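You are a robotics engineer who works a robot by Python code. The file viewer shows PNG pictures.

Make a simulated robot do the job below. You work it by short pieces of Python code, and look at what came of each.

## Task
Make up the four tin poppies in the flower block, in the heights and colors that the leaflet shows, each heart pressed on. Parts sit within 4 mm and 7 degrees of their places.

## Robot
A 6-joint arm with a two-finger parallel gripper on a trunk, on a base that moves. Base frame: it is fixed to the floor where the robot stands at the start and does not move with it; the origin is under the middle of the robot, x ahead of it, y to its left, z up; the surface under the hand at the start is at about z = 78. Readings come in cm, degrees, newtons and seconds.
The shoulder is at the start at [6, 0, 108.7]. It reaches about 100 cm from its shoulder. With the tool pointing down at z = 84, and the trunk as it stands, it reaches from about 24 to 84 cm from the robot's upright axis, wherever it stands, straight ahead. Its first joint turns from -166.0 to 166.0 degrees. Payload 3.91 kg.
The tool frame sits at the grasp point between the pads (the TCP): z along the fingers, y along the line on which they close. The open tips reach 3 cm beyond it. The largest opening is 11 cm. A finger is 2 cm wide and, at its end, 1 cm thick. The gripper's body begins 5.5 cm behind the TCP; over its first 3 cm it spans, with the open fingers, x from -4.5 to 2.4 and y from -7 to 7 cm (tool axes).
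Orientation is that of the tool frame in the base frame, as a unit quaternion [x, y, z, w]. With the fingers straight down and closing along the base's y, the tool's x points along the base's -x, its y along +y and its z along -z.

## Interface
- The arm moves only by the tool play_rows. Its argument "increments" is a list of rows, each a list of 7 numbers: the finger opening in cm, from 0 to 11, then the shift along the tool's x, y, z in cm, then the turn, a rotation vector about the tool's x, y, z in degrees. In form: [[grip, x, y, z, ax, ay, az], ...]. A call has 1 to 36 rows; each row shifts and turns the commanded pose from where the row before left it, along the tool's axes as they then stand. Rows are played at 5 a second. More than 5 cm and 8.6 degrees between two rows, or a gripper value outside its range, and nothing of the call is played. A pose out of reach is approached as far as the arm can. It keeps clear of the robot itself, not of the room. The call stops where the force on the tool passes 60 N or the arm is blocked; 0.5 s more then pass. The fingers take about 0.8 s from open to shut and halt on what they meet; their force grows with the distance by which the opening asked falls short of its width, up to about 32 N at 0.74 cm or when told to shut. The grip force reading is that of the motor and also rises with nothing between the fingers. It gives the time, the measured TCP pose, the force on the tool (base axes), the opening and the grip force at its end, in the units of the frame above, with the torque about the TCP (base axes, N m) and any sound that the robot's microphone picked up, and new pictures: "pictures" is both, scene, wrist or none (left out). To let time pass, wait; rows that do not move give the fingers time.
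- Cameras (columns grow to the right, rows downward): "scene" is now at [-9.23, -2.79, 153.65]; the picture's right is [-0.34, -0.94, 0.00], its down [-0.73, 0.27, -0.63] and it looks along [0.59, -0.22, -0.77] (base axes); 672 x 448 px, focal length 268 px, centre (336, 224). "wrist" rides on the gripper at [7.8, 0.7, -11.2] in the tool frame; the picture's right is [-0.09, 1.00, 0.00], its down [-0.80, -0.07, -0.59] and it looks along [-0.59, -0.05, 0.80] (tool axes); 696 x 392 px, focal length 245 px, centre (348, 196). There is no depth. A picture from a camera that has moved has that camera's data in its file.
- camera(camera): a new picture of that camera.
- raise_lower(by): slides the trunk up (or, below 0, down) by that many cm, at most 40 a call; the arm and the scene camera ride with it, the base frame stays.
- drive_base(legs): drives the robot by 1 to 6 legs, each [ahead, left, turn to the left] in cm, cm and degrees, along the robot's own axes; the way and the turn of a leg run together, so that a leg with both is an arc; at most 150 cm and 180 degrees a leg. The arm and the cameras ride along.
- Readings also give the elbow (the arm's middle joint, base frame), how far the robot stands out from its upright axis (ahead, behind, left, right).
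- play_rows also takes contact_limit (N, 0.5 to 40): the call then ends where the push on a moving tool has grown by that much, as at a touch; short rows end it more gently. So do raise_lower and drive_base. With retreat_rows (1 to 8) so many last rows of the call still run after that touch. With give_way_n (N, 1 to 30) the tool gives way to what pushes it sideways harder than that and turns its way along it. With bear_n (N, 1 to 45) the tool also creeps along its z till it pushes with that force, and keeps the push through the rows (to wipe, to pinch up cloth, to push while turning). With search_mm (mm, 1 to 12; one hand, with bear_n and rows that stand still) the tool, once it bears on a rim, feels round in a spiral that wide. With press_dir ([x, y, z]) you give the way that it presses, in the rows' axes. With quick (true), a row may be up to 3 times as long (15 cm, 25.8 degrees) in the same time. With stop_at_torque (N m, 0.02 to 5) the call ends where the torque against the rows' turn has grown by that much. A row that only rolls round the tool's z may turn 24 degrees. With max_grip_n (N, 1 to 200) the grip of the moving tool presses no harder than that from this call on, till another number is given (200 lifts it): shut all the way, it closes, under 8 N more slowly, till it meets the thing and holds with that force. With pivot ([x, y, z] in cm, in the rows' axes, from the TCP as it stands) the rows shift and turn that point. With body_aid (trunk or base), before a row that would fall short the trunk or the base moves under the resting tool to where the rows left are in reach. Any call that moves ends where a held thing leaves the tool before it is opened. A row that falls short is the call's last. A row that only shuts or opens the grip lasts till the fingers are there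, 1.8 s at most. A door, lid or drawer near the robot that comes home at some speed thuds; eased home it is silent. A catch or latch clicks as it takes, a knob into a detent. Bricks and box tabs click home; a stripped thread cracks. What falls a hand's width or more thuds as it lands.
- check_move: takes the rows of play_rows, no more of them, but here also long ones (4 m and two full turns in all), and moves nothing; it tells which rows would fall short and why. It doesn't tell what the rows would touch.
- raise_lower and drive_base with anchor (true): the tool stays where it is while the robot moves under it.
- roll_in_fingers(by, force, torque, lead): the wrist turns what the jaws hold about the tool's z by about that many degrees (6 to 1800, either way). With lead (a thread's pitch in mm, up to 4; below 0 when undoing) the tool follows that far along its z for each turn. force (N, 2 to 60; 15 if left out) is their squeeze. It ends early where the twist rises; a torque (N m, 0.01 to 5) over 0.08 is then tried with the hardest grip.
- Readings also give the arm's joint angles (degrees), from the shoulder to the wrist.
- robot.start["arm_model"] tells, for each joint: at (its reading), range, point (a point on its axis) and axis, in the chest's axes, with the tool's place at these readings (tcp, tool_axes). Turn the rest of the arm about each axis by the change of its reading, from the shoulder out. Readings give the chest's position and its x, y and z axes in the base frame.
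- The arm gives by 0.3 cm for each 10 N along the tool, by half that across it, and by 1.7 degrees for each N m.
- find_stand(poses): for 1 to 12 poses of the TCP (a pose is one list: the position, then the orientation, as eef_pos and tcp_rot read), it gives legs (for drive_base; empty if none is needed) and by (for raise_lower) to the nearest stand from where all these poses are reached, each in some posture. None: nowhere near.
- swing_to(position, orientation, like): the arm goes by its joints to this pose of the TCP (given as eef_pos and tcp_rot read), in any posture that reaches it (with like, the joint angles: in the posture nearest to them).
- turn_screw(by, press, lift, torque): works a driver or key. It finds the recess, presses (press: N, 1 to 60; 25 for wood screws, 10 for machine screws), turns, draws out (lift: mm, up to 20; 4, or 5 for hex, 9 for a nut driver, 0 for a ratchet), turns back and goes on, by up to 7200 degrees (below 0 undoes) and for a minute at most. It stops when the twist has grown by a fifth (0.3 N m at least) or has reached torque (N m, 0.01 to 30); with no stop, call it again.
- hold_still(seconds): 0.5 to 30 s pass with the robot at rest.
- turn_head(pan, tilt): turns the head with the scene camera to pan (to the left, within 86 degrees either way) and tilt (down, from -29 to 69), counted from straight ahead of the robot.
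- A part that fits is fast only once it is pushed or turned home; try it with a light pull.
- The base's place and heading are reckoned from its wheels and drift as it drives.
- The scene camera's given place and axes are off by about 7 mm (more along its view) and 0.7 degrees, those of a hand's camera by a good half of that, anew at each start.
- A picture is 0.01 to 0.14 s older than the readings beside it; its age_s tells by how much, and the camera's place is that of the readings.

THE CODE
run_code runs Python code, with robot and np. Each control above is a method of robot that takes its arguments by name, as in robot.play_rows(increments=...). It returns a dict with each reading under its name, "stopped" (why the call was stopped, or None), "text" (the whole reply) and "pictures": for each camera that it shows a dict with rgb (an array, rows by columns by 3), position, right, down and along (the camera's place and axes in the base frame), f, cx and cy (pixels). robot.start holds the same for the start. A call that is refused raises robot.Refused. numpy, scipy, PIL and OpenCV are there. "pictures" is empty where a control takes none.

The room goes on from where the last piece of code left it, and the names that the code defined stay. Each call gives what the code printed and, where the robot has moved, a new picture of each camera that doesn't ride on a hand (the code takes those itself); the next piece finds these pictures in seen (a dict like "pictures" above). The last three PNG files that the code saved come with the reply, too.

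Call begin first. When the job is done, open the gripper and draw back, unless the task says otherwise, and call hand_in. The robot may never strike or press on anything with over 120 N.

Request:
begin()

```text
The code runs in /workdir/runs/start0.
t: 0.0
eef_pos: [50.92, 0.98, 114.7]
tcp_rot: [-0.001, 1.0, 0.0, 0.0]
force: [0.1, -0.4, -0.1]
torque: [0.03, 0.01, -0.01]
opening: 10.98
gripper_force: 0.0
joint angles: [-9.6, 21.8, 0.0, 85.1, 0.0, 73.0, 9.6]
elbow: [17.22, 1.9, 150.52]
trunk travel left (down, up): [-50.2, 3.8]
robot x, y, heading: [-0.1, 0.24, -0.1]
stands out: [55.4, 28.0, 28.0, 28.0]
chest position: [0.06, 0.05, 108.7]
chest axes: [[1.0, 0.0, -0.0008], [0.0, 1.0, -0.0001], [0.0008, 0.0001, 1.0]]
head pan, tilt: [-20.2, 50.7]
at 0 s; pictures: scene
```

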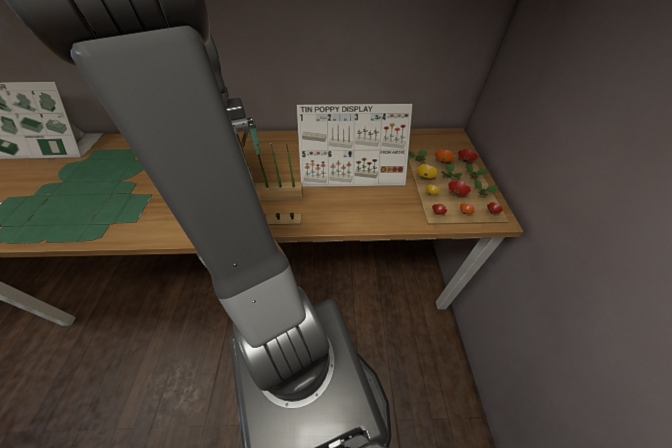

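```python
import numpy as np, cv2, json
from PIL import Image
print({k:v for k,v in robot.start.items() if k not in ('pictures','text')})
r=robot.camera(camera='wrist')
print(r.keys())
p=r['pictures']['wrist']
print({k:v for k,v in p.items() if k!='rgb'})
Image.fromarray(p['rgb']).resize((1392,784),Image.LANCZOS).save('w.png')
p=robot.start['pictures']['scene']
print({k:v for k,v in p.items() if k!='rgb'})
Image.fromarray(p['rgb'][80:250,230:530]).resize((1500,850),Image.LANCZOS).save('s.png')
```

```text
{'stopped': None, 't': 0.0, 'eef_pos': [50.92, 0.98, 114.7], 'tcp_rot': [-0.001, 1.0, 0.0, 0.0], 'force': [0.1, -0.4, -0.1], 'torque': [0.03, 0.01, -0.01], 'opening': 10.98, 'gripper_force': 0.0, 'joint angles': [-9.6, 21.8, 0.0, 85.1, 0.0, 73.0, 9.6], 'elbow': [17.22, 1.9, 150.52], 'trunk travel left (down, up)': [-50.2, 3.8], 'robot x, y, heading': [-0.1, 0.24, -0.1], 'stands out': [55.4, 28.0, 28.0, 28.0], 'chest position': [0.06, 0.05, 108.7], 'chest axes': [[1.0, 0.0, -0.0008], [0.0, 1.0, -0.0001], [0.0008, 0.0001, 1.0]], 'head pan, tilt': [-20.2, 50.7], 'arm_model': {'at': [-9.55, 21.83, 0.0, 85.12, 0.0, 73.04, 9.55], 'range': [[-164.0, 164.0], [-84.0, 118.0], [0.0, 0.0], [2.0, 152.0], [-164.0, 164.0], [-115.0, 115.0], [-172.0, 172.0]], 'point': [[5.93, -0.01, -17.98], [5.91, -0.01, 0.02], [10.63, 0.78, 12.0], [17.07, 1.86, 41.8], [26.5, 3.45, 33.67], [50.68, 0.92, 26.55], [50.69, 0.92, 19.55]], 'axis': [[0.0008, 0.0001, -1.0], [-0.166, 0.9861, 0.0], [0.0, 0.0, 0.0], [-0.166, 0.9861, 0.0], [0.9435, 0.1588, -0.2908], [-0.166, 0.9861, 0.0], [0.0008, 0.0001, -1.0]], 'slides': [False, False, False, False, False, False, False], 'tcp': [50.7, 0.92, 6.05], 'tool_axes': [[-1.0, -0.0001, -0.0008], [-0.0001, 1.0, 0.0001], [0.0008, 0.0001, -1.0]]}}
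dict_keys(['stopped', 'text', 'taken', 'pictures'])
{'position': array([ 43.16,   1.62, 125.62]), 'right': array([ 8.85e-02,  9.96e-01, -1.00e-04]), 'down': array([ 0.8022, -0.0712,  0.5929]), 'along': array([ 0.5905, -0.0526, -0.8054]), 'f': 245.4, 'cx': 348.0, 'cy': 196.0, 'age_s': 0.039}
{'position': array([ -9.23,  -2.79, 153.65]), 'right': array([-3.449e-01, -9.387e-01,  4.000e-04]), 'down': array([-0.727 ,  0.2668, -0.6327]), 'along': array([ 0.5938, -0.2185, -0.7744]), 'f': 268.1, 'cx': 336.0, 'cy': 224.0, 'age_s': 0.035}
at 0 s; pictures: w.png, s.png
```

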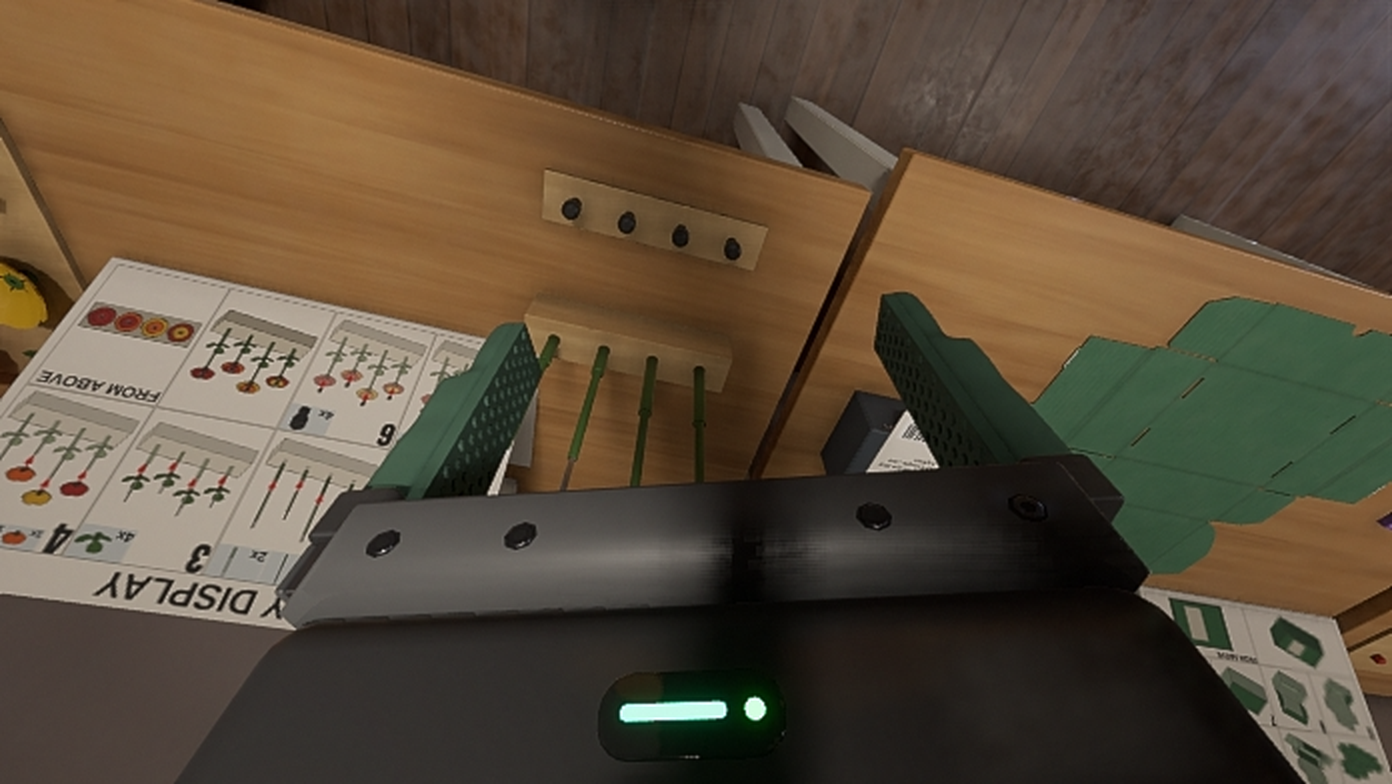

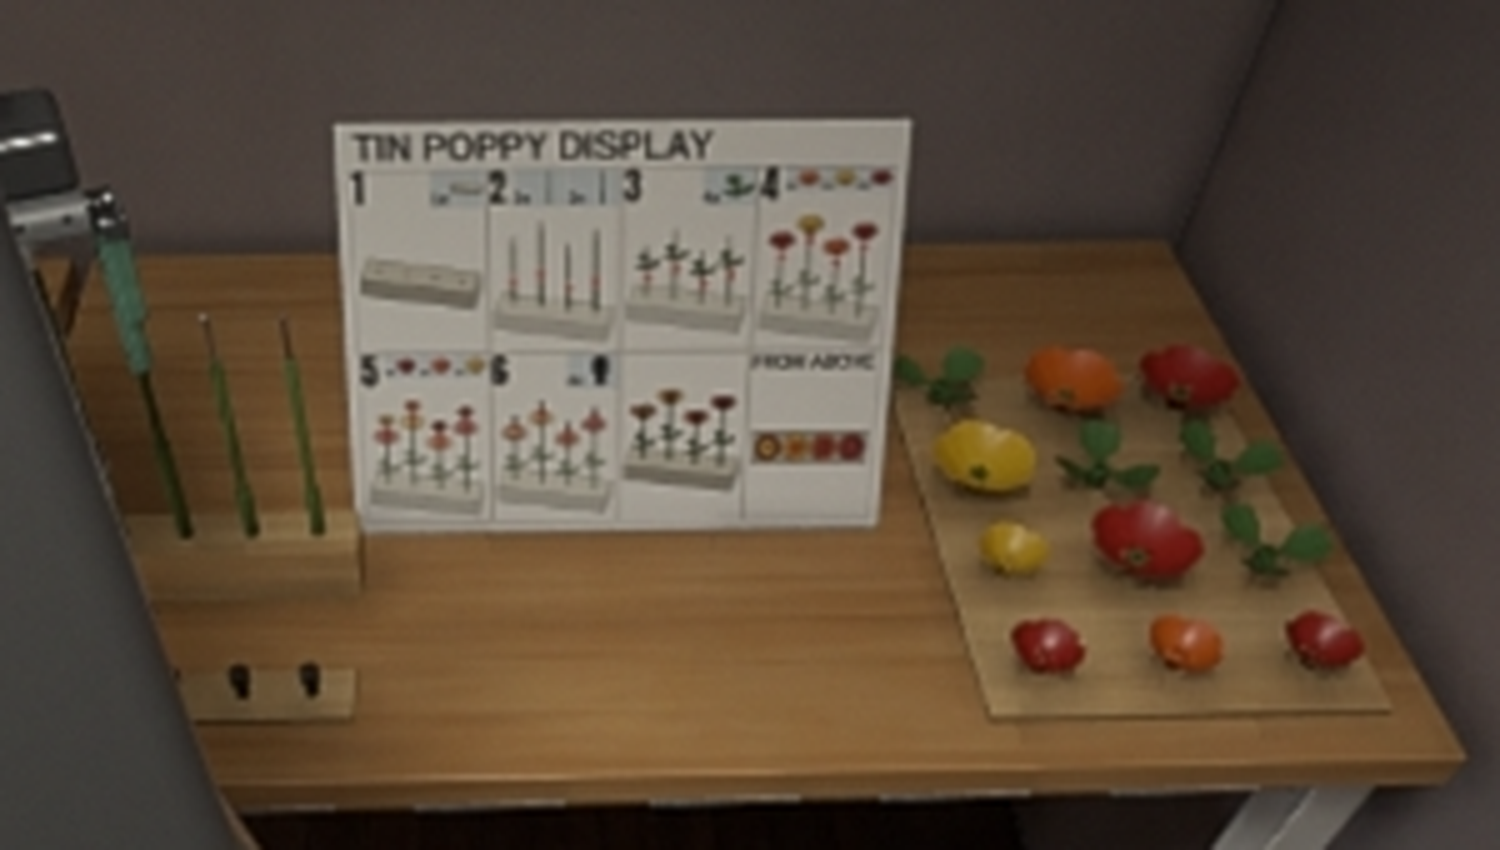

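```python
from scipy.spatial.transform import Rotation as Rot, Slerp
import pickle, time
np.set_printoptions(precision=2,suppress=True)
S={'last':robot.start,'grip':11}
P={}
def ray(p,u,v):
    d=p['along']+p['right']*(u-p['cx'])/p['f']+p['down']*(v-p['cy'])/p['f']
    return np.array(p['position'],float),d/np.linalg.norm(d)
def onz(p,u,v,z):
    o,d=ray(p,u,v); return o+d*(z-o[2])/d[2]
def proj(p,X):
    d=np.array(X,float)-p['position']
    z=d@p['along']
    return np.stack([p['cx']+p['f']*(d@p['right'])/z,p['cy']+p['f']*(d@p['down'])/z],-1)
def tri(obs):
    A=np.zeros((3,3));b=np.zeros(3)
    for p,u,v in obs:
        o,d=ray(p,u,v);M=np.eye(3)-np.outer(d,d);A+=M;b+=M@o
    X=np.linalg.solve(A,b)
    return X,[np.round(proj(p,X)-[u,v],1) for p,u,v in obs]
P['s0']=robot.start['pictures']['scene'];P['w0']=r['pictures']['wrist']
s=P['s0'];w=P['w0']
def sc(u,v):return 230+u/5,80+v/5
for n,(u,v) in dict(tablefr=(1462,757),tablefl=(230,778),tablebr=(1168,243),trayfl=(992,714),trayfr=(1388,710),leafl=(362,532),leafr=(878,524),strip=(354,718),blockfr=(358,595)).items():
    print(n,onz(s,*sc(u,v),78))
print(tri([(s,*sc(310,680)),(w,571/2,208/2)]))
print(tri([(s,*sc(240,682)),(w,627/2,222/2)]))
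print(tri([(s,*sc(318,533)),(w,554/2,338/2)]))
print(tri([(s,*sc(252,535)),(w,604/2,348/2)]))
print(tri([(s,*sc(186,537)),(w,652/2,358/2)]))
print(tri([(s,*sc(878,524)),(w,113/2,258/2)]))
```

```text
tablefr [ 22.68 -85.34  78.  ]
tablefl [51.11 -2.5  78.  ]
tablebr [  85.61 -107.53   78.  ]
trayfl [ 37.66 -56.06  78.  ]
trayfr [ 27.98 -83.54  78.  ]
leafl [ 72.3  -18.04  78.  ]
leafr [ 58.52 -58.4   78.  ]
strip [ 53.38 -12.14  78.  ]
blockfr [ 65.4  -15.79  78.  ]
(array([54.31, -9.87, 82.38]), [array([ 0.6, -0.5]), array([ 1.4, -0.7])])
(array([55.96, -5.27, 82.22]), [array([ 0.8, -0.5]), array([ 1.7, -0.7])])
(array([ 64.82, -13.46,  85.95]), [array([ 0.2, -0.2]), array([ 0.4, -0.3])])
(array([66.16, -8.92, 86.11]), [array([ 0.4, -0.4]), array([ 0.8, -0.5])])
(array([67.56, -4.45, 86.2 ]), [array([ 0.7, -0.5]), array([ 1.5, -0.8])])
(array([ 55.99, -56.25,  80.19]), [array([-0.5,  1.2]), array([-2.2,  1.9])])
at 0 s; pictures: none, as the robot has not moved
```

```python
def cur():
    l=S['last'];return np.array(l['eef_pos'],float),Rot.from_quat(l['tcp_rot'])
def upd(r,show=False):
    if 'eef_pos' in r:S['last']=r
    if r.get('stopped'):print('STOPPED:',r['stopped'])
    if show:print(r['text'])
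    return r
def st():
    l=S['last'];print('t',l['t'],'pos',l['eef_pos'],'q',l['tcp_rot'],'F',l['force'],'T',l['torque'],'open',l['opening'],'gf',l['gripper_force'],'j',l['joint angles'])
def mkrows(p0,R0,p1,R1,g,step=3.0,astep=6.0,ease=True):
    d=np.linalg.norm(p1-p0);rv=(R0.inv()*R1).as_rotvec();a=np.degrees(np.linalg.norm(rv))
    n=max(1,int(np.ceil(max(d/step,a/astep))))
    if ease and n>=2:
        w=np.array([0.3,0.7]+[1]*(n-1)+[0.7,0.3]);ts=np.r_[0,np.cumsum(w)/w.sum()]
    else: ts=np.linspace(0,1,n+1)
    rows=[]
    for t0,t1 in zip(ts[:-1],ts[1:]):
        Ra=R0*Rot.from_rotvec(rv*t0)
        sh=Ra.inv().apply((p1-p0)*(t1-t0))
        rows.append([float(g)]+[float(x) for x in sh]+[float(x) for x in np.degrees(rv*(t1-t0))])
    return rows
def move(p=None,R=None,g=None,step=3.0,astep=6.0,ease=True,**kw):
    p0,R0=cur()
    p=p0 if p is None else np.array(p,float);R=R0 if R is None else R
    if g is not None:S['grip']=g
    rows=mkrows(p0,R0,p,R,S['grip'],step,astep,ease)
    for i in range(0,len(rows),36):
        r=upd(robot.play_rows(increments=rows[i:i+36],**kw))
        if r.get('stopped'):break
    return r
def chk(p,R):
    p0,R0=cur()
    print(robot.check_move(increments=mkrows(p0,R0,np.array(p,float),R,S['grip'],20,40,False))['text'])
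Rdown=Rot.from_matrix(np.diag([-1.,1,-1]))
def Rd(yaw=0,pitch=0,roll=0):
    # yaw about base z; pitch>0 : fingers lean forward (away)
    return Rot.from_euler('z',yaw,degrees=True)*Rot.from_euler('y',-pitch,degrees=True)*Rot.from_euler('x',roll,degrees=True)*Rdown
def snap(name,cam='wrist'):
    p=robot.camera(camera=cam)['pictures'][cam];p=dict(p);p['tcp']=cur();P[name]=p;return p
def show(name,fn=None,box=None,k=2,rot=False,grid=0,pts=None,gam=1.0):
    im=P[name]['rgb'];H,W=im.shape[:2]
    x0,y0,x1,y1=box if box else (0,0,W,H)
    x0=max(0,int(x0));y0=max(0,int(y0));x1=min(W,int(x1));y1=min(H,int(y1))
    a=np.array(Image.fromarray(im[y0:y1,x0:x1]).resize((int((x1-x0)*k),int((y1-y0)*k)),Image.BICUBIC))
    if gam!=1:a=(255*(a/255.)**gam).astype(np.uint8)
    a=np.ascontiguousarray(a)
    if pts is not None:
        for q in pts:
            u,v=(q[0]-x0)*k,(q[1]-y0)*k
            cv2.circle(a,(int(round(u)),int(round(v))),2,(0,255,255),-1)
    if grid:
        for u in range((x0//grid+1)*grid,x1,grid):
            cv2.line(a,(int((u-x0)*k),0),(int((u-x0)*k),8),(255,255,255),1);cv2.putText(a,str(u),(int((u-x0)*k)-12,20),0,0.4,(255,255,255),1)
        for v in range((y0//grid+1)*grid,y1,grid):
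            cv2.line(a,(0,int((v-y0)*k)),(8,int((v-y0)*k)),(255,255,255),1);cv2.putText(a,str(v),(10,int((v-y0)*k)+4),0,0.4,(255,255,255),1)
    if rot:a=a[::-1,::-1]
    Image.fromarray(a).save(fn or name+'.png')
    return a
move([40,0,122],Rd(-19,15));st()
snap('w1');show('w1')
```

```text
t 2.0 pos [39.78, -0.01, 121.95] q [0.166, 0.978, -0.021, 0.127] F [0.3, -0.5, -0.1] T [0.06, -0.01, 0.0] open 10.98 gf 0.0 j [-16.0, -2.2, 0.0, 101.6, -9.2, 68.7, 37.7]
at 2 s; pictures: scene, w1.png
```

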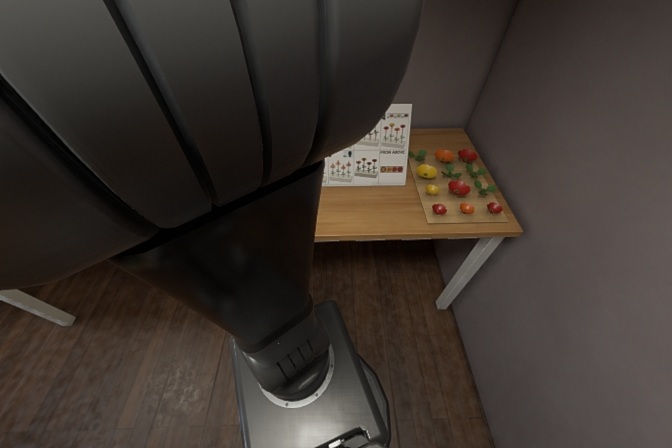

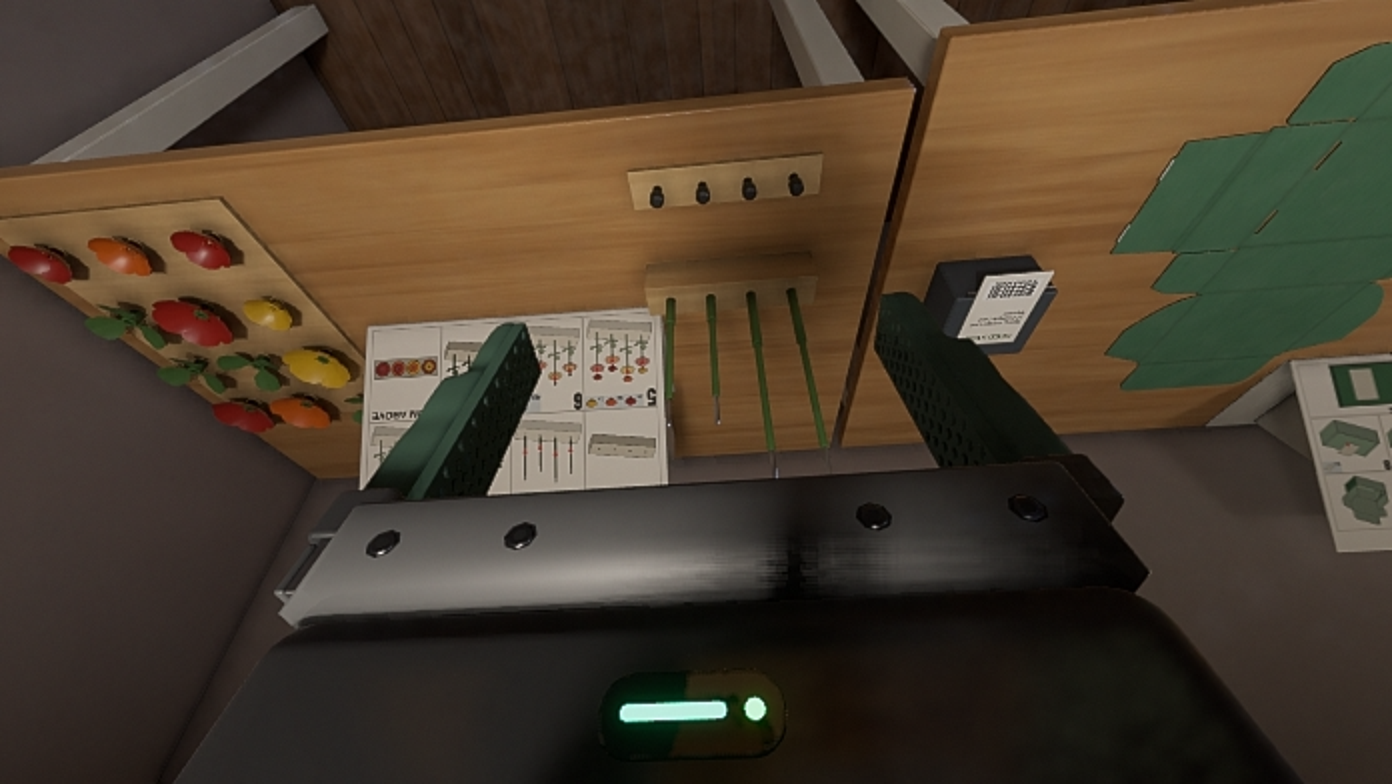

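```python
w1=P['w1']
c19,s19=np.cos(np.radians(19)),np.sin(np.radians(19))
def tf(X):return np.array([X[0]*c19-X[1]*s19,X[0]*s19+X[1]*c19,X[2]])
def pt(n,obs):
    X,e=tri(obs);print(n,X,tf(X),e);return X
pt('table fl',[(w,871/2,190/2),(w1,917/2,88/2)])
pt('tray fl',[(s,*sc(992,714)),(w1,220/2,198/2)])
pt('strip fr',[(s,*sc(354,718)),(w1,627/2,171/2),(w,545/2,170/2)])
pt('leaflet br',[(s,*sc(878,524)),(w1,368/2,326/2),(w,113/2,258/2)])
pt('tip3',[(s,*sc(205,317)),(w1,719/2,423/2)])
pt('tip4',[(s,*sc(283,320)),(w1,671/2,427/2)])
pt('base4',[(s,*sc(318,533)),(w1,671/2,299/2),(w,554/2,338/2)])
pt('base1',[(w1,791/2,290/2),(w,699/2,368/2)])
pt('red big far',[(s,*sc(1190,375)),(w1,243/2,415/2)])
pt('red small r',[(s,*sc(1325,640)),(w1,40/2,264/2)])
for z in (78,80):
  print(tf(onz(s,*sc(1462,757),z)),tf(onz(s,*sc(230,778),z)),tf(onz(s,*sc(1168,243),z)))
for z in (100,104,108):print(tf(onz(s,*sc(335,125),z)),tf(onz(s,*sc(910,120),z)))
```

```text
table fl [56.21 16.57 78.93] [47.76 33.97 78.93] [array([1. , 0.3]), array([-1., -0.])]
tray fl [ 35.81 -53.94  80.14] [ 51.42 -39.34  80.14] [array([-0.7,  1.5]), array([-0.6,  2.7])]
strip fr [ 51.41 -12.02  80.34] [52.52  5.37 80.34] [array([ 0.5, -0.1]), array([0.7, 1.1]), array([ 0.5, -1.4])]
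leaflet br [ 55.8  -56.16  80.04] [ 71.04 -34.93  80.04] [array([-0.5,  1.9]), array([0.2, 1.9]), array([-1.8,  0.6])]
tip3 [ 64.82  -8.62 105.1 ] [ 64.1   12.96 105.1 ] [array([-0. ,  0.8]), array([-0. ,  1.3])]
tip4 [ 64.53 -13.33 104.13] [ 65.36   8.4  104.13] [array([-0. ,  0.3]), array([-0. ,  0.5])]
base4 [ 64.65 -13.45  85.93] [65.51  8.33 85.93] [array([0.3, 0.1]), array([0.5, 1.1]), array([ 0.2, -1.2])]
base1 [70.74 -0.47 83.94] [67.04 22.58 83.94] [array([-0.2,  0. ]), array([0.3, 0. ])]
red big far [ 59.56 -87.46  83.51] [ 84.79 -63.3   83.51] [array([-0.6,  2.4]), array([-0.4,  3.2])]
red small r [ 31.98 -78.43  82.5 ] [ 55.77 -63.74  82.5 ] [array([-0.6,  1.7]), array([-0.5,  2.7])]
[ 49.23 -73.3   78.  ] [49.13 14.28 78.  ] [115.95 -73.8   78.  ]
[ 47.72 -71.52  80.  ] [47.63 13.75 80.  ] [112.68 -72.    80.  ]
[ 98.61   7.97 100.  ] [ 98.51 -38.82 100.  ]
[ 90.67   6.96 104.  ] [ 90.59 -36.35 104.  ]
[ 82.74   5.94 108.  ] [ 82.66 -33.87 108.  ]
at 2 s; pictures: none, as the robot has not moved
```

```python
move([42,0,124],Rd(0,0))
r=upd(robot.drive_base(legs=[[0,0,-19],[0,-25,0],[13,0,0]]),True)
snap('w2');show('w2')
```

```text
t: 8.0
eef_pos: [44.5, -40.76, 123.92]
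tcp_rot: [0.16, 0.987, -0.002, 0.002]
force: [0.4, 0.5, 0.9]
torque: [0.0, 0.01, 0.01]
opening: 10.98
gripper_force: 0.1
joint angles: [-10.4, 6.4, 0.0, 87.6, -0.2, 85.8, 10.3]
elbow: [10.0, -29.48, 151.99]
trunk travel left (down, up): [-50.2, 3.8]
robot x, y, heading: [4.58, -27.66, -18.2]
stands out: [46.6, 28.0, 28.0, 28.0]
chest position: [4.55, -27.54, 108.73]
chest axes: [[0.9482, -0.3176, -0.0005], [0.3176, 0.9482, -0.0001], [0.0005, -0.0001, 1.0]]
head pan, tilt: [-20.2, 50.7]
at 8 s; pictures: scene, w2.png
```

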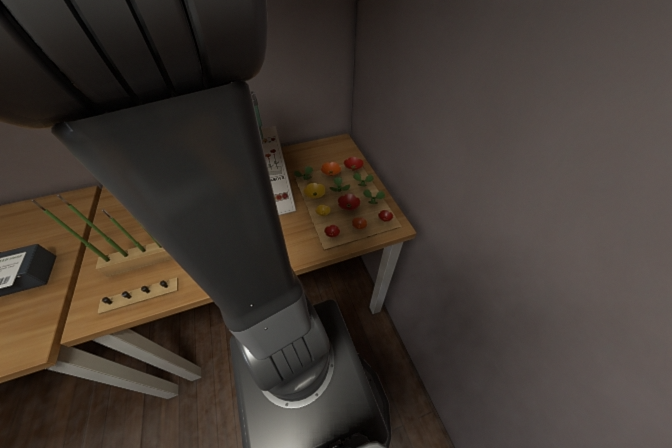

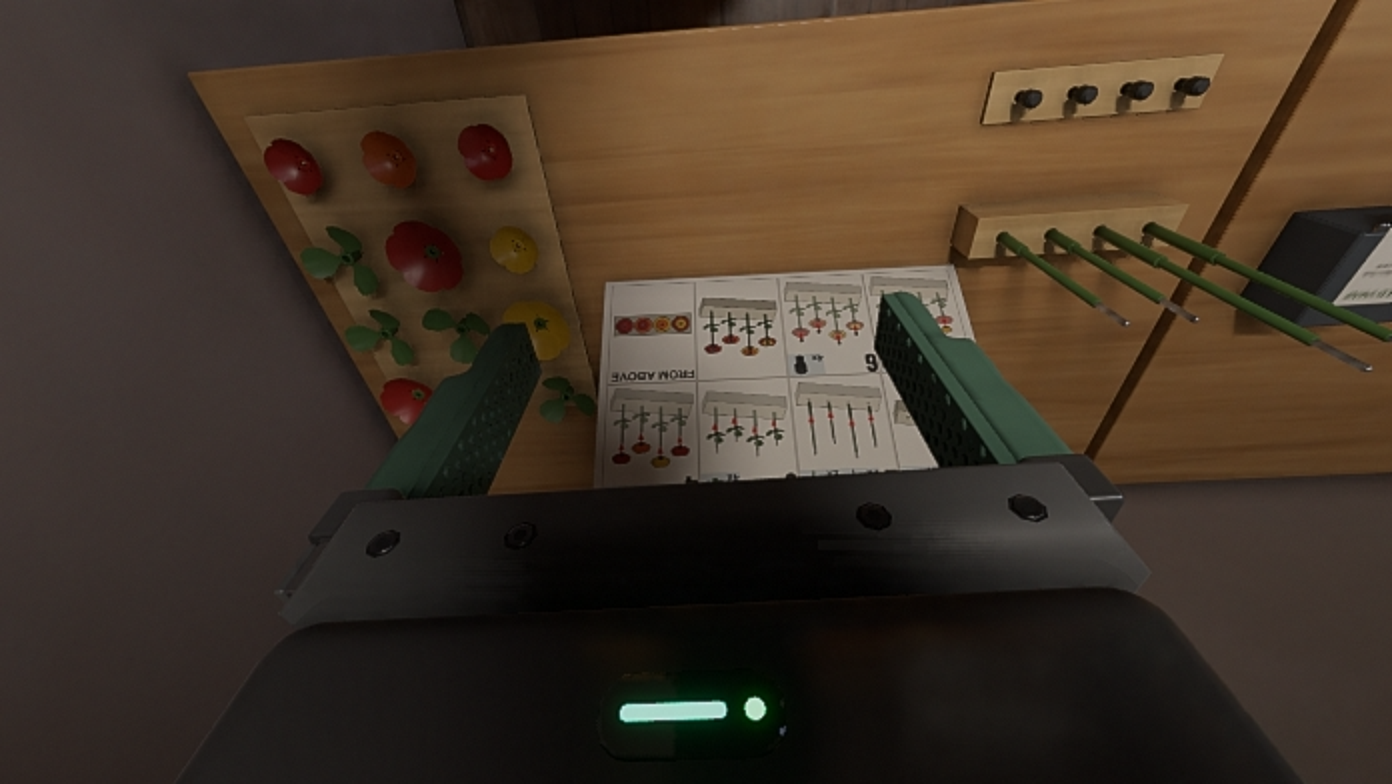

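```python
RT=Rot.from_euler('z',-19,degrees=True)
def bt(X):return RT.apply(np.array(X,float))
def tf(X):return RT.inv().apply(np.array(X,float))
def Rt(yaw=0,pitch=0,roll=0):return Rd(yaw-19,pitch,roll)
def mv(p=None,R=None,g=None,**kw):return move(None if p is None else bt(p),R,g,**kw)
def tp():return tf(cur()[0])
def st():
    l=S['last'];p,R=cur();e=(RT.inv()*R*Rdown.inv()).as_euler('ZYX',degrees=True)
    print('t',l['t'],'tpos',tf(p),'ypr',np.array([e[0],-e[1],e[2]]),'F',tf(l['force']),'T',tf(l['torque']),'open',l['opening'],'gf',l['gripper_force'],'j',l['joint angles'])
p=P['w2'];p0,R0=p['tcp']
camT=R0.inv().apply(p['position']-p0);camA=np.array([R0.inv().apply(p[k]) for k in('right','down','along')]);print(camT,camA)
def lookpose(X,R,dist,uv=(348,100)):
    d=camA[2]+camA[0]*(uv[0]-348)/245.4+camA[1]*(uv[1]-196)/245.4;d/=np.linalg.norm(d)
    return tf(bt(X)-R.apply(camT+d*dist))
R=Rt(0,50)
q=lookpose([78.5,-14,99],R,25);print(q);chk(bt(q),R)
mv([58,-14,118],R);st()
mv(q,R);st();snap('l1');show('l1',rot=True)
```

```text
[  7.76   0.61 -11.  ] [[-0.09  1.    0.  ]
 [-0.8  -0.07 -0.59]
 [-0.59 -0.05  0.8 ]]
[ 69.26 -14.04 108.44]
every row is in reach
t 10.8 tpos [ 57.99 -14.02 118.04] ypr [ 0.47 49.89 -0.27] F [ 0.95  0.33 -0.1 ] T [-0.    0.03 -0.02] open 10.98 gf 0.2 j [-28.2, 0.7, 0.0, 125.7, -72.0, 22.6, 89.7]
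t 13.7 tpos [ 69.31 -14.07 108.58] ypr [-0.64 50.12  0.42] F [-0.51  0.56  0.8 ] T [0.   0.   0.04] open 10.98 gf 0.0 j [-7.7, 24.1, 0.0, 115.4, -145.8, 11.2, 152.0]
at 14 s; pictures: scene, l1.png
```

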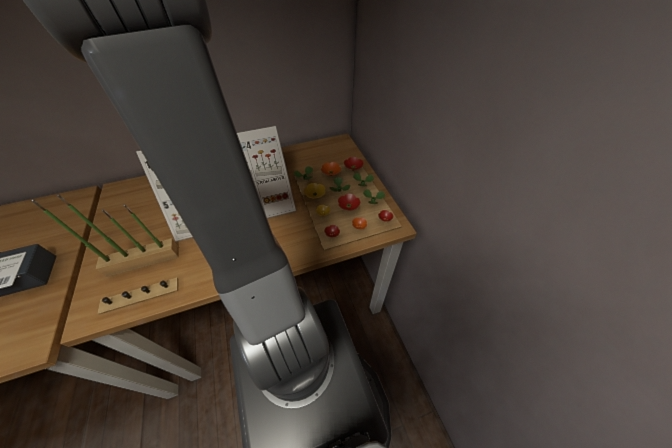

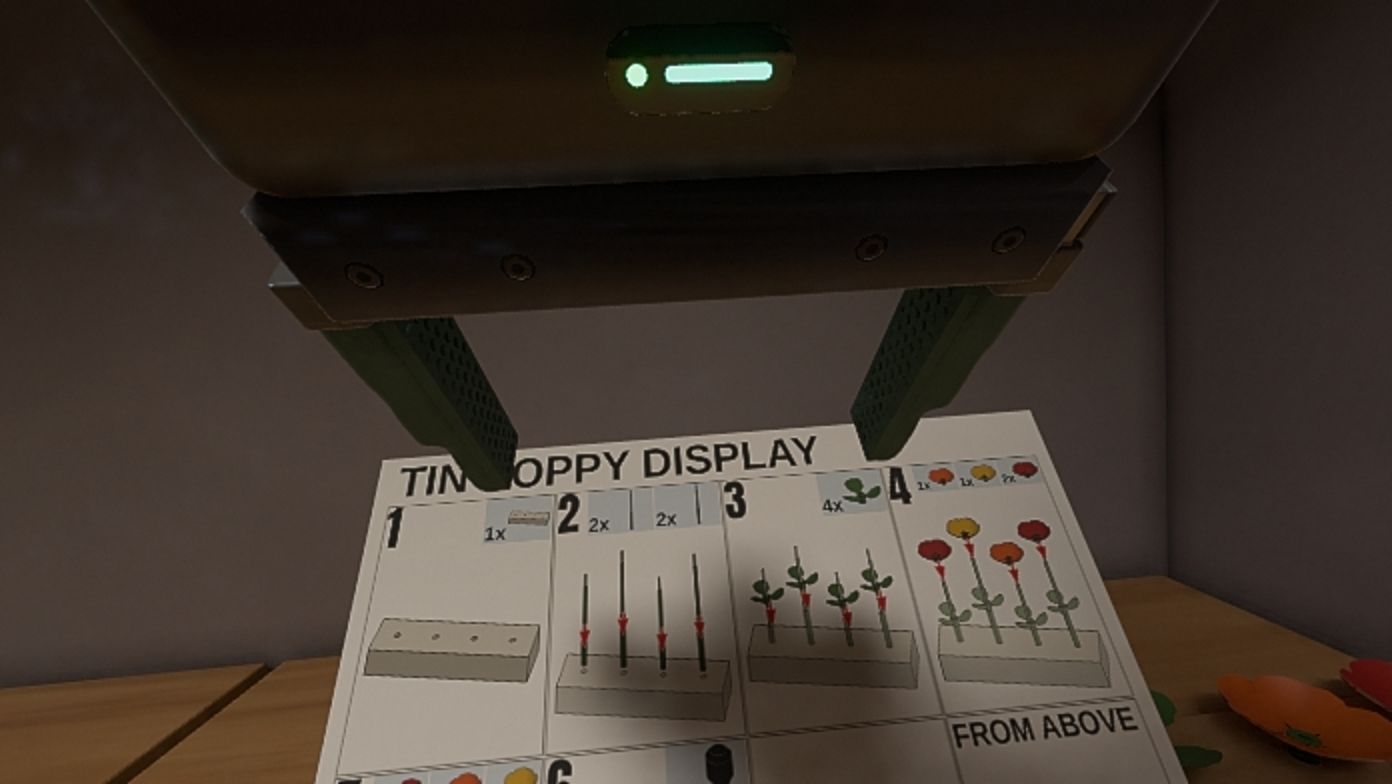

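```python
R=Rt(0,45)
q=lookpose([73.5,-21,86],R,21,(348,90));print(q);chk(bt(q),R)
show('l1',box=(110,0,560,200),k=3.4,rot=True,gam=0.7)
```

```text
[ 68.96 -21.2   94.83]
would fall short: row 1 (row 1: joint 4 at its end (1 is at the shoulder); short by 10.8 cm and 4.0 degrees; another posture of the arm reaches the last pose; with body_aid the robot looks for a place from which the rows are in reach)
at 14 s; pictures: scene, l1.png
```

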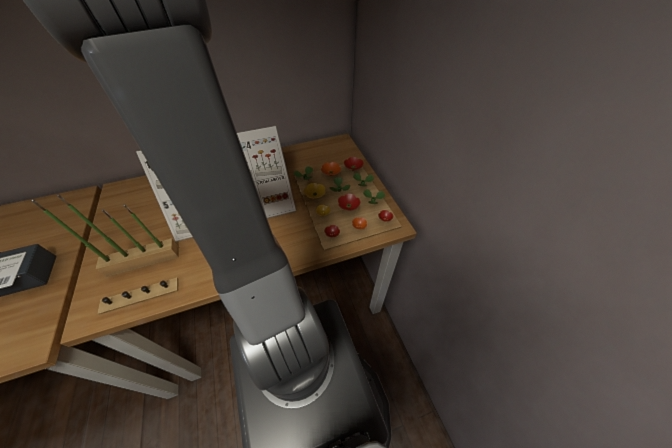

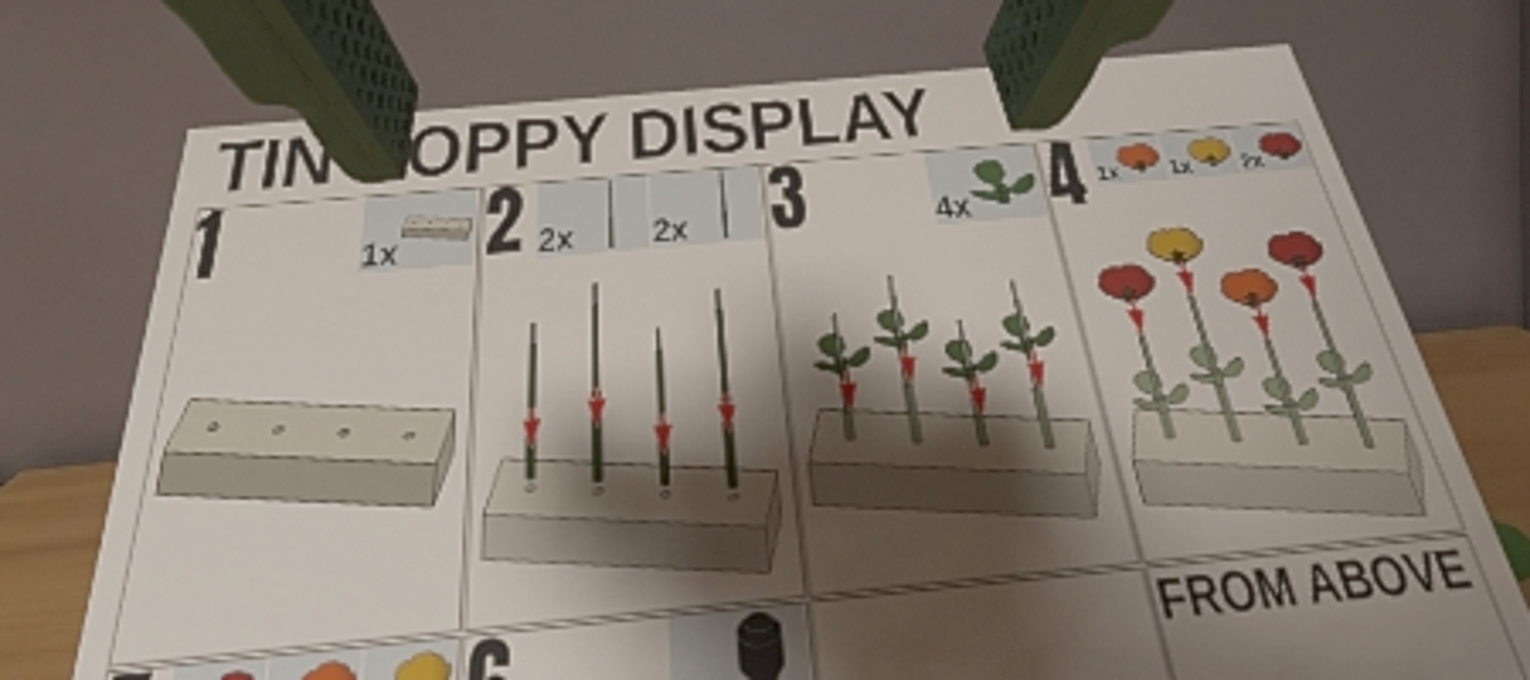

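```python
mv([58,-14,118],Rt(0,50));st()
mv([58,-14,124],Rt(0,0));st()
ims=[]
for pan,tilt in [(35,35),(80,35),(-70,35)]:
    r=upd(robot.turn_head(pan=pan,tilt=tilt));P[f'h{pan}']=r['pictures']['scene'];show(f'h{pan}')
```

```text
t 15.8 tpos [ 57.69 -13.95 117.89] ypr [ 0.12 49.92 -0.11] F [ 0.61 -0.53 -0.7 ] T [-0.03 -0.02  0.  ] open 10.98 gf 0.0 j [-28.3, 0.5, 0.0, 126.4, -73.0, 22.6, 91.0]
t 18.6 tpos [ 58.25 -14.12 124.01] ypr [-0.11 -0.09 -0.13] F [-0.63 -0.64  1.  ] T [0.01 0.   0.02] open 10.98 gf 0.0 j [-23.6, 12.0, 0.0, 81.5, -0.1, 86.5, 24.3]
at 25 s; pictures: scene, h35.png, h80.png, h-70.png
```

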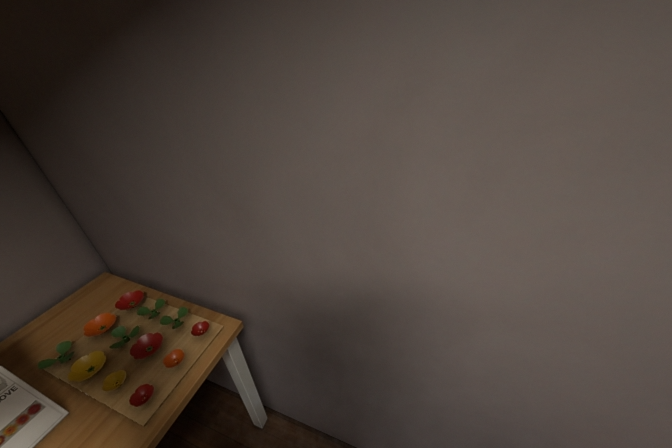

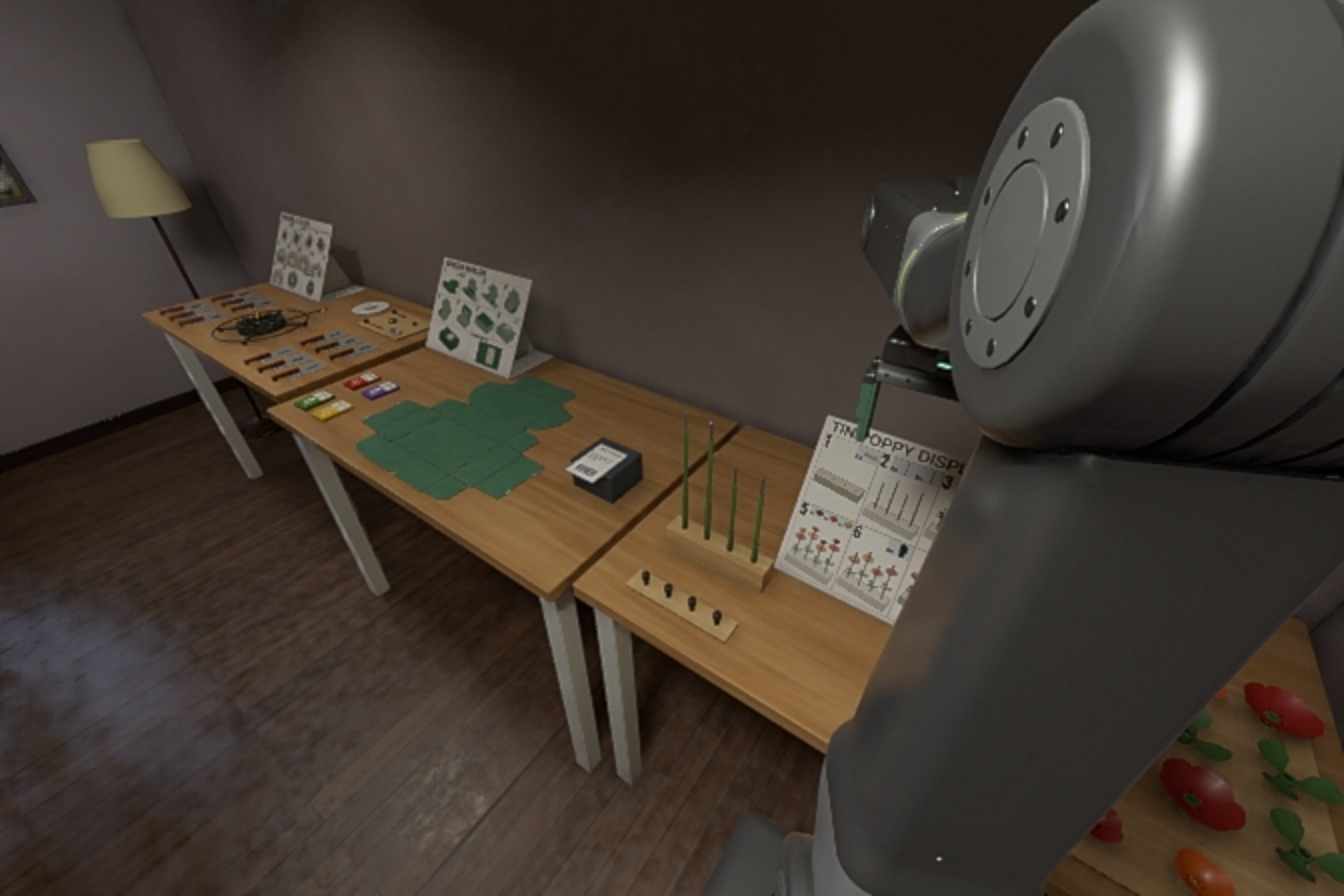

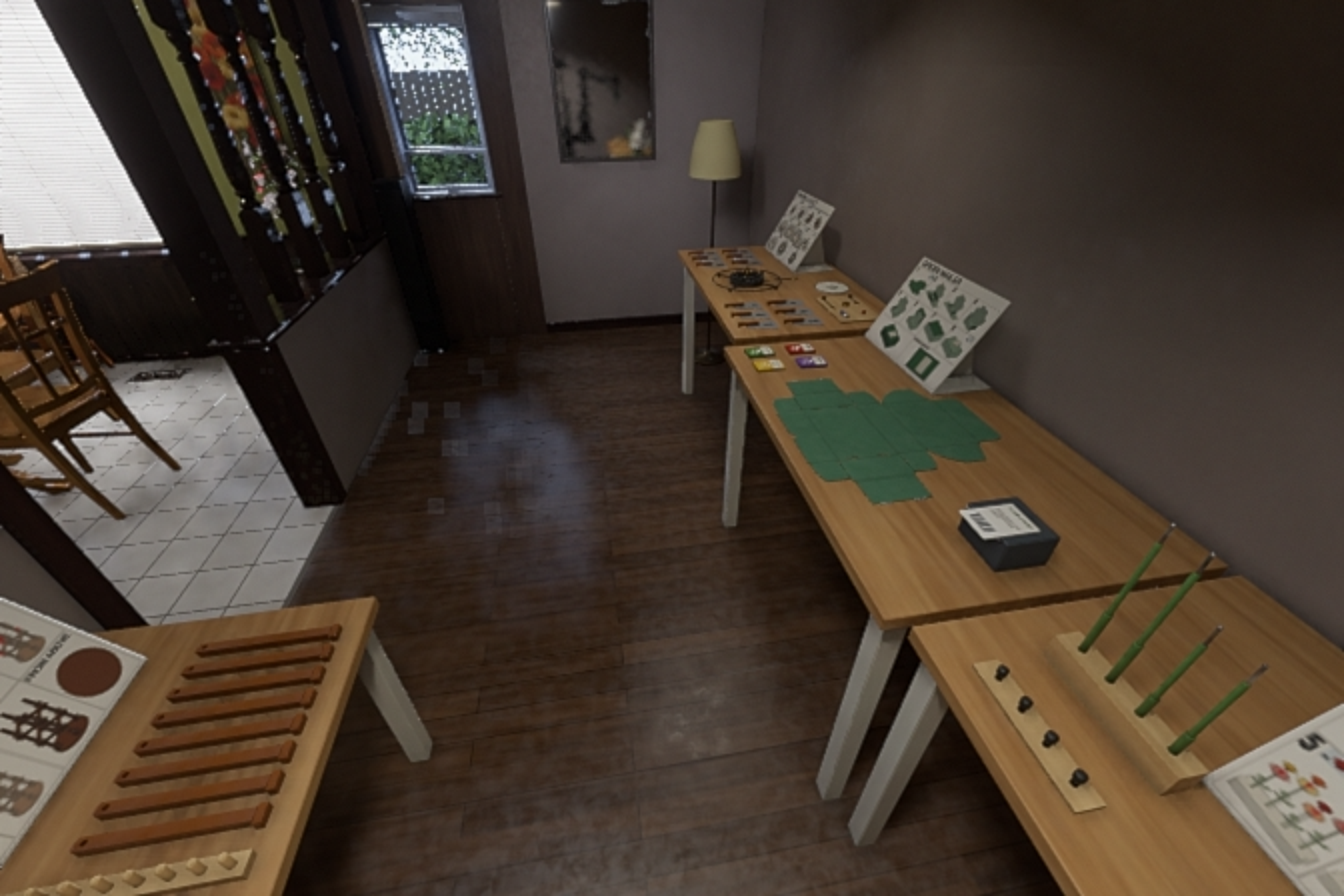

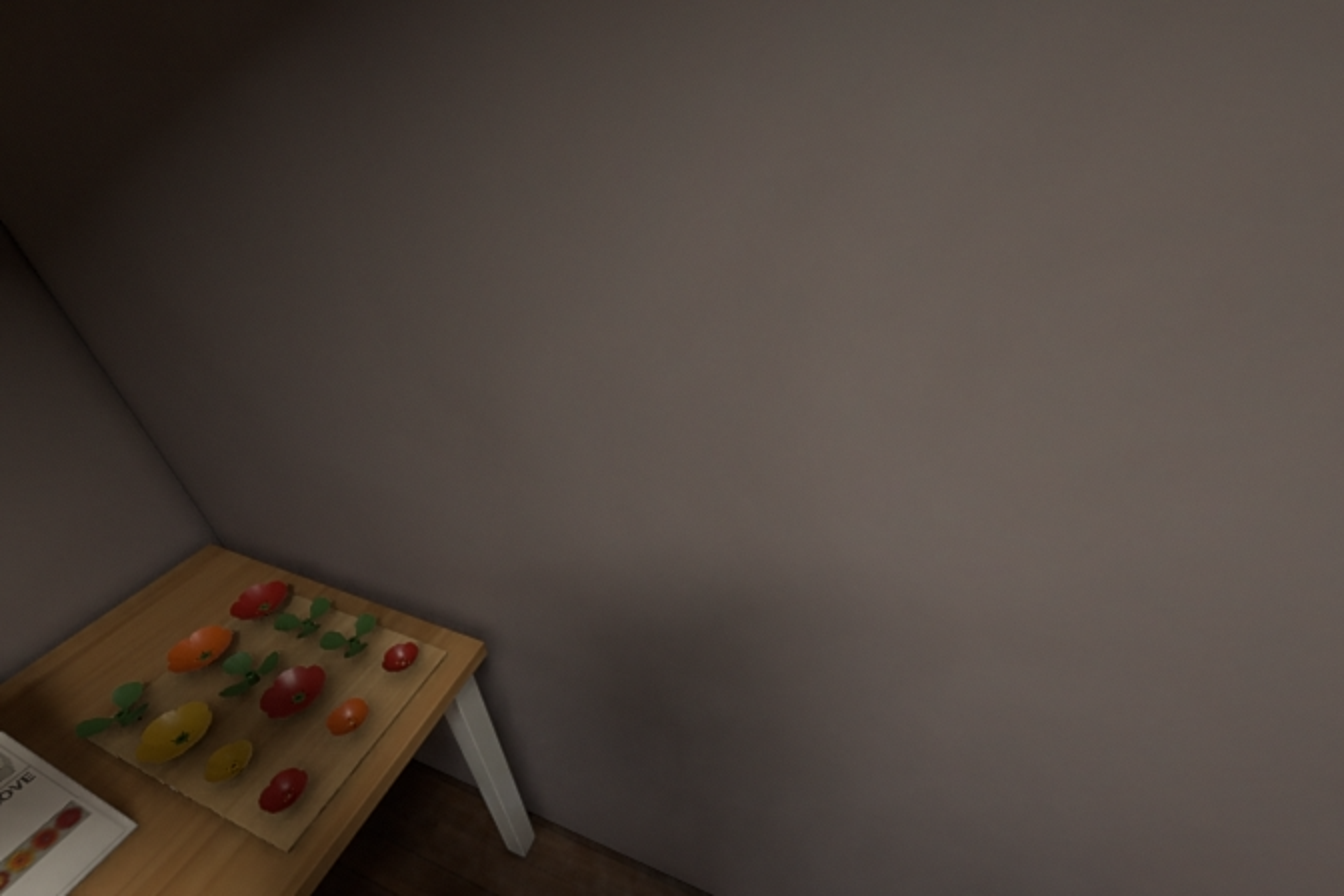

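```python
upd(robot.turn_head(pan=35,tilt=50))
R=Rt(0,5)
chk(bt([88,-14,122]),R)
mv([88,-14,122],R);st();snap('b1');show('b1',rot=True,gam=0.7)
```

```text
every row is in reach
t 29.8 tpos [ 88.16 -13.94 122.04] ypr [ 0.34  5.12 -0.09] F [-0.29  0.22 -0.9 ] T [0.02 0.02 0.01] open 10.98 gf 0.0 j [-13.9, 52.7, 0.0, 23.5, -1.3, 98.8, 13.8]
at 30 s; pictures: scene, b1.png
```

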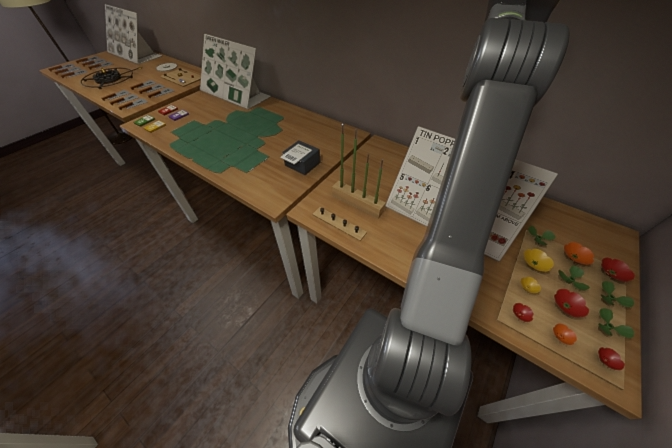

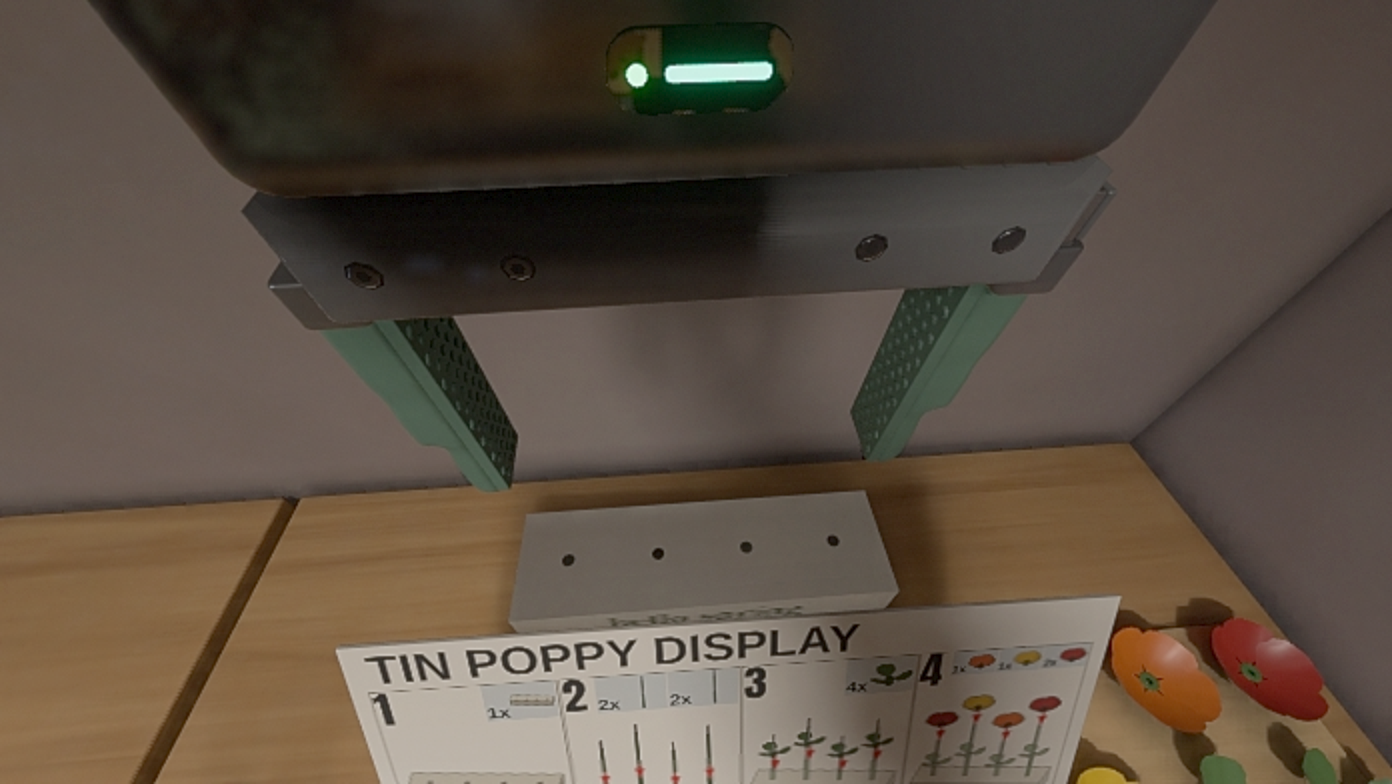

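```python
R=Rt(0,12)
chk(bt([88,8,120]),R)
mv([88,8,120],R);st();snap('b2');show('b2',gam=0.7,grid=50)
chk(bt([90,-38,120]),R)
mv([90,-38,120],R);st();snap('b3');show('b3',gam=0.7,grid=50)
show('b1',gam=0.7,grid=50)
```

```text
every row is in reach
t 33.1 tpos [ 87.81   7.89 120.03] ypr [-0.34 11.96  0.18] F [ 0.39 -0.82 -0.1 ] T [-0.03  0.01  0.03] open 10.98 gf 0.1 j [-31.3, 63.1, 0.0, 7.8, -6.3, 98.8, 30.6]
every row is in reach
t 37.8 tpos [ 90.23 -37.98 120.15] ypr [ 0.12 11.97  0.13] F [-0.16  0.47 -0.2 ] T [-0.04 -0.01  0.02] open 10.98 gf 0.1 j [6.5, 52.7, 0.0, 26.7, 1.3, 88.7, -6.0]
at 38 s; pictures: scene, b2.png, b3.png, b1.png
```

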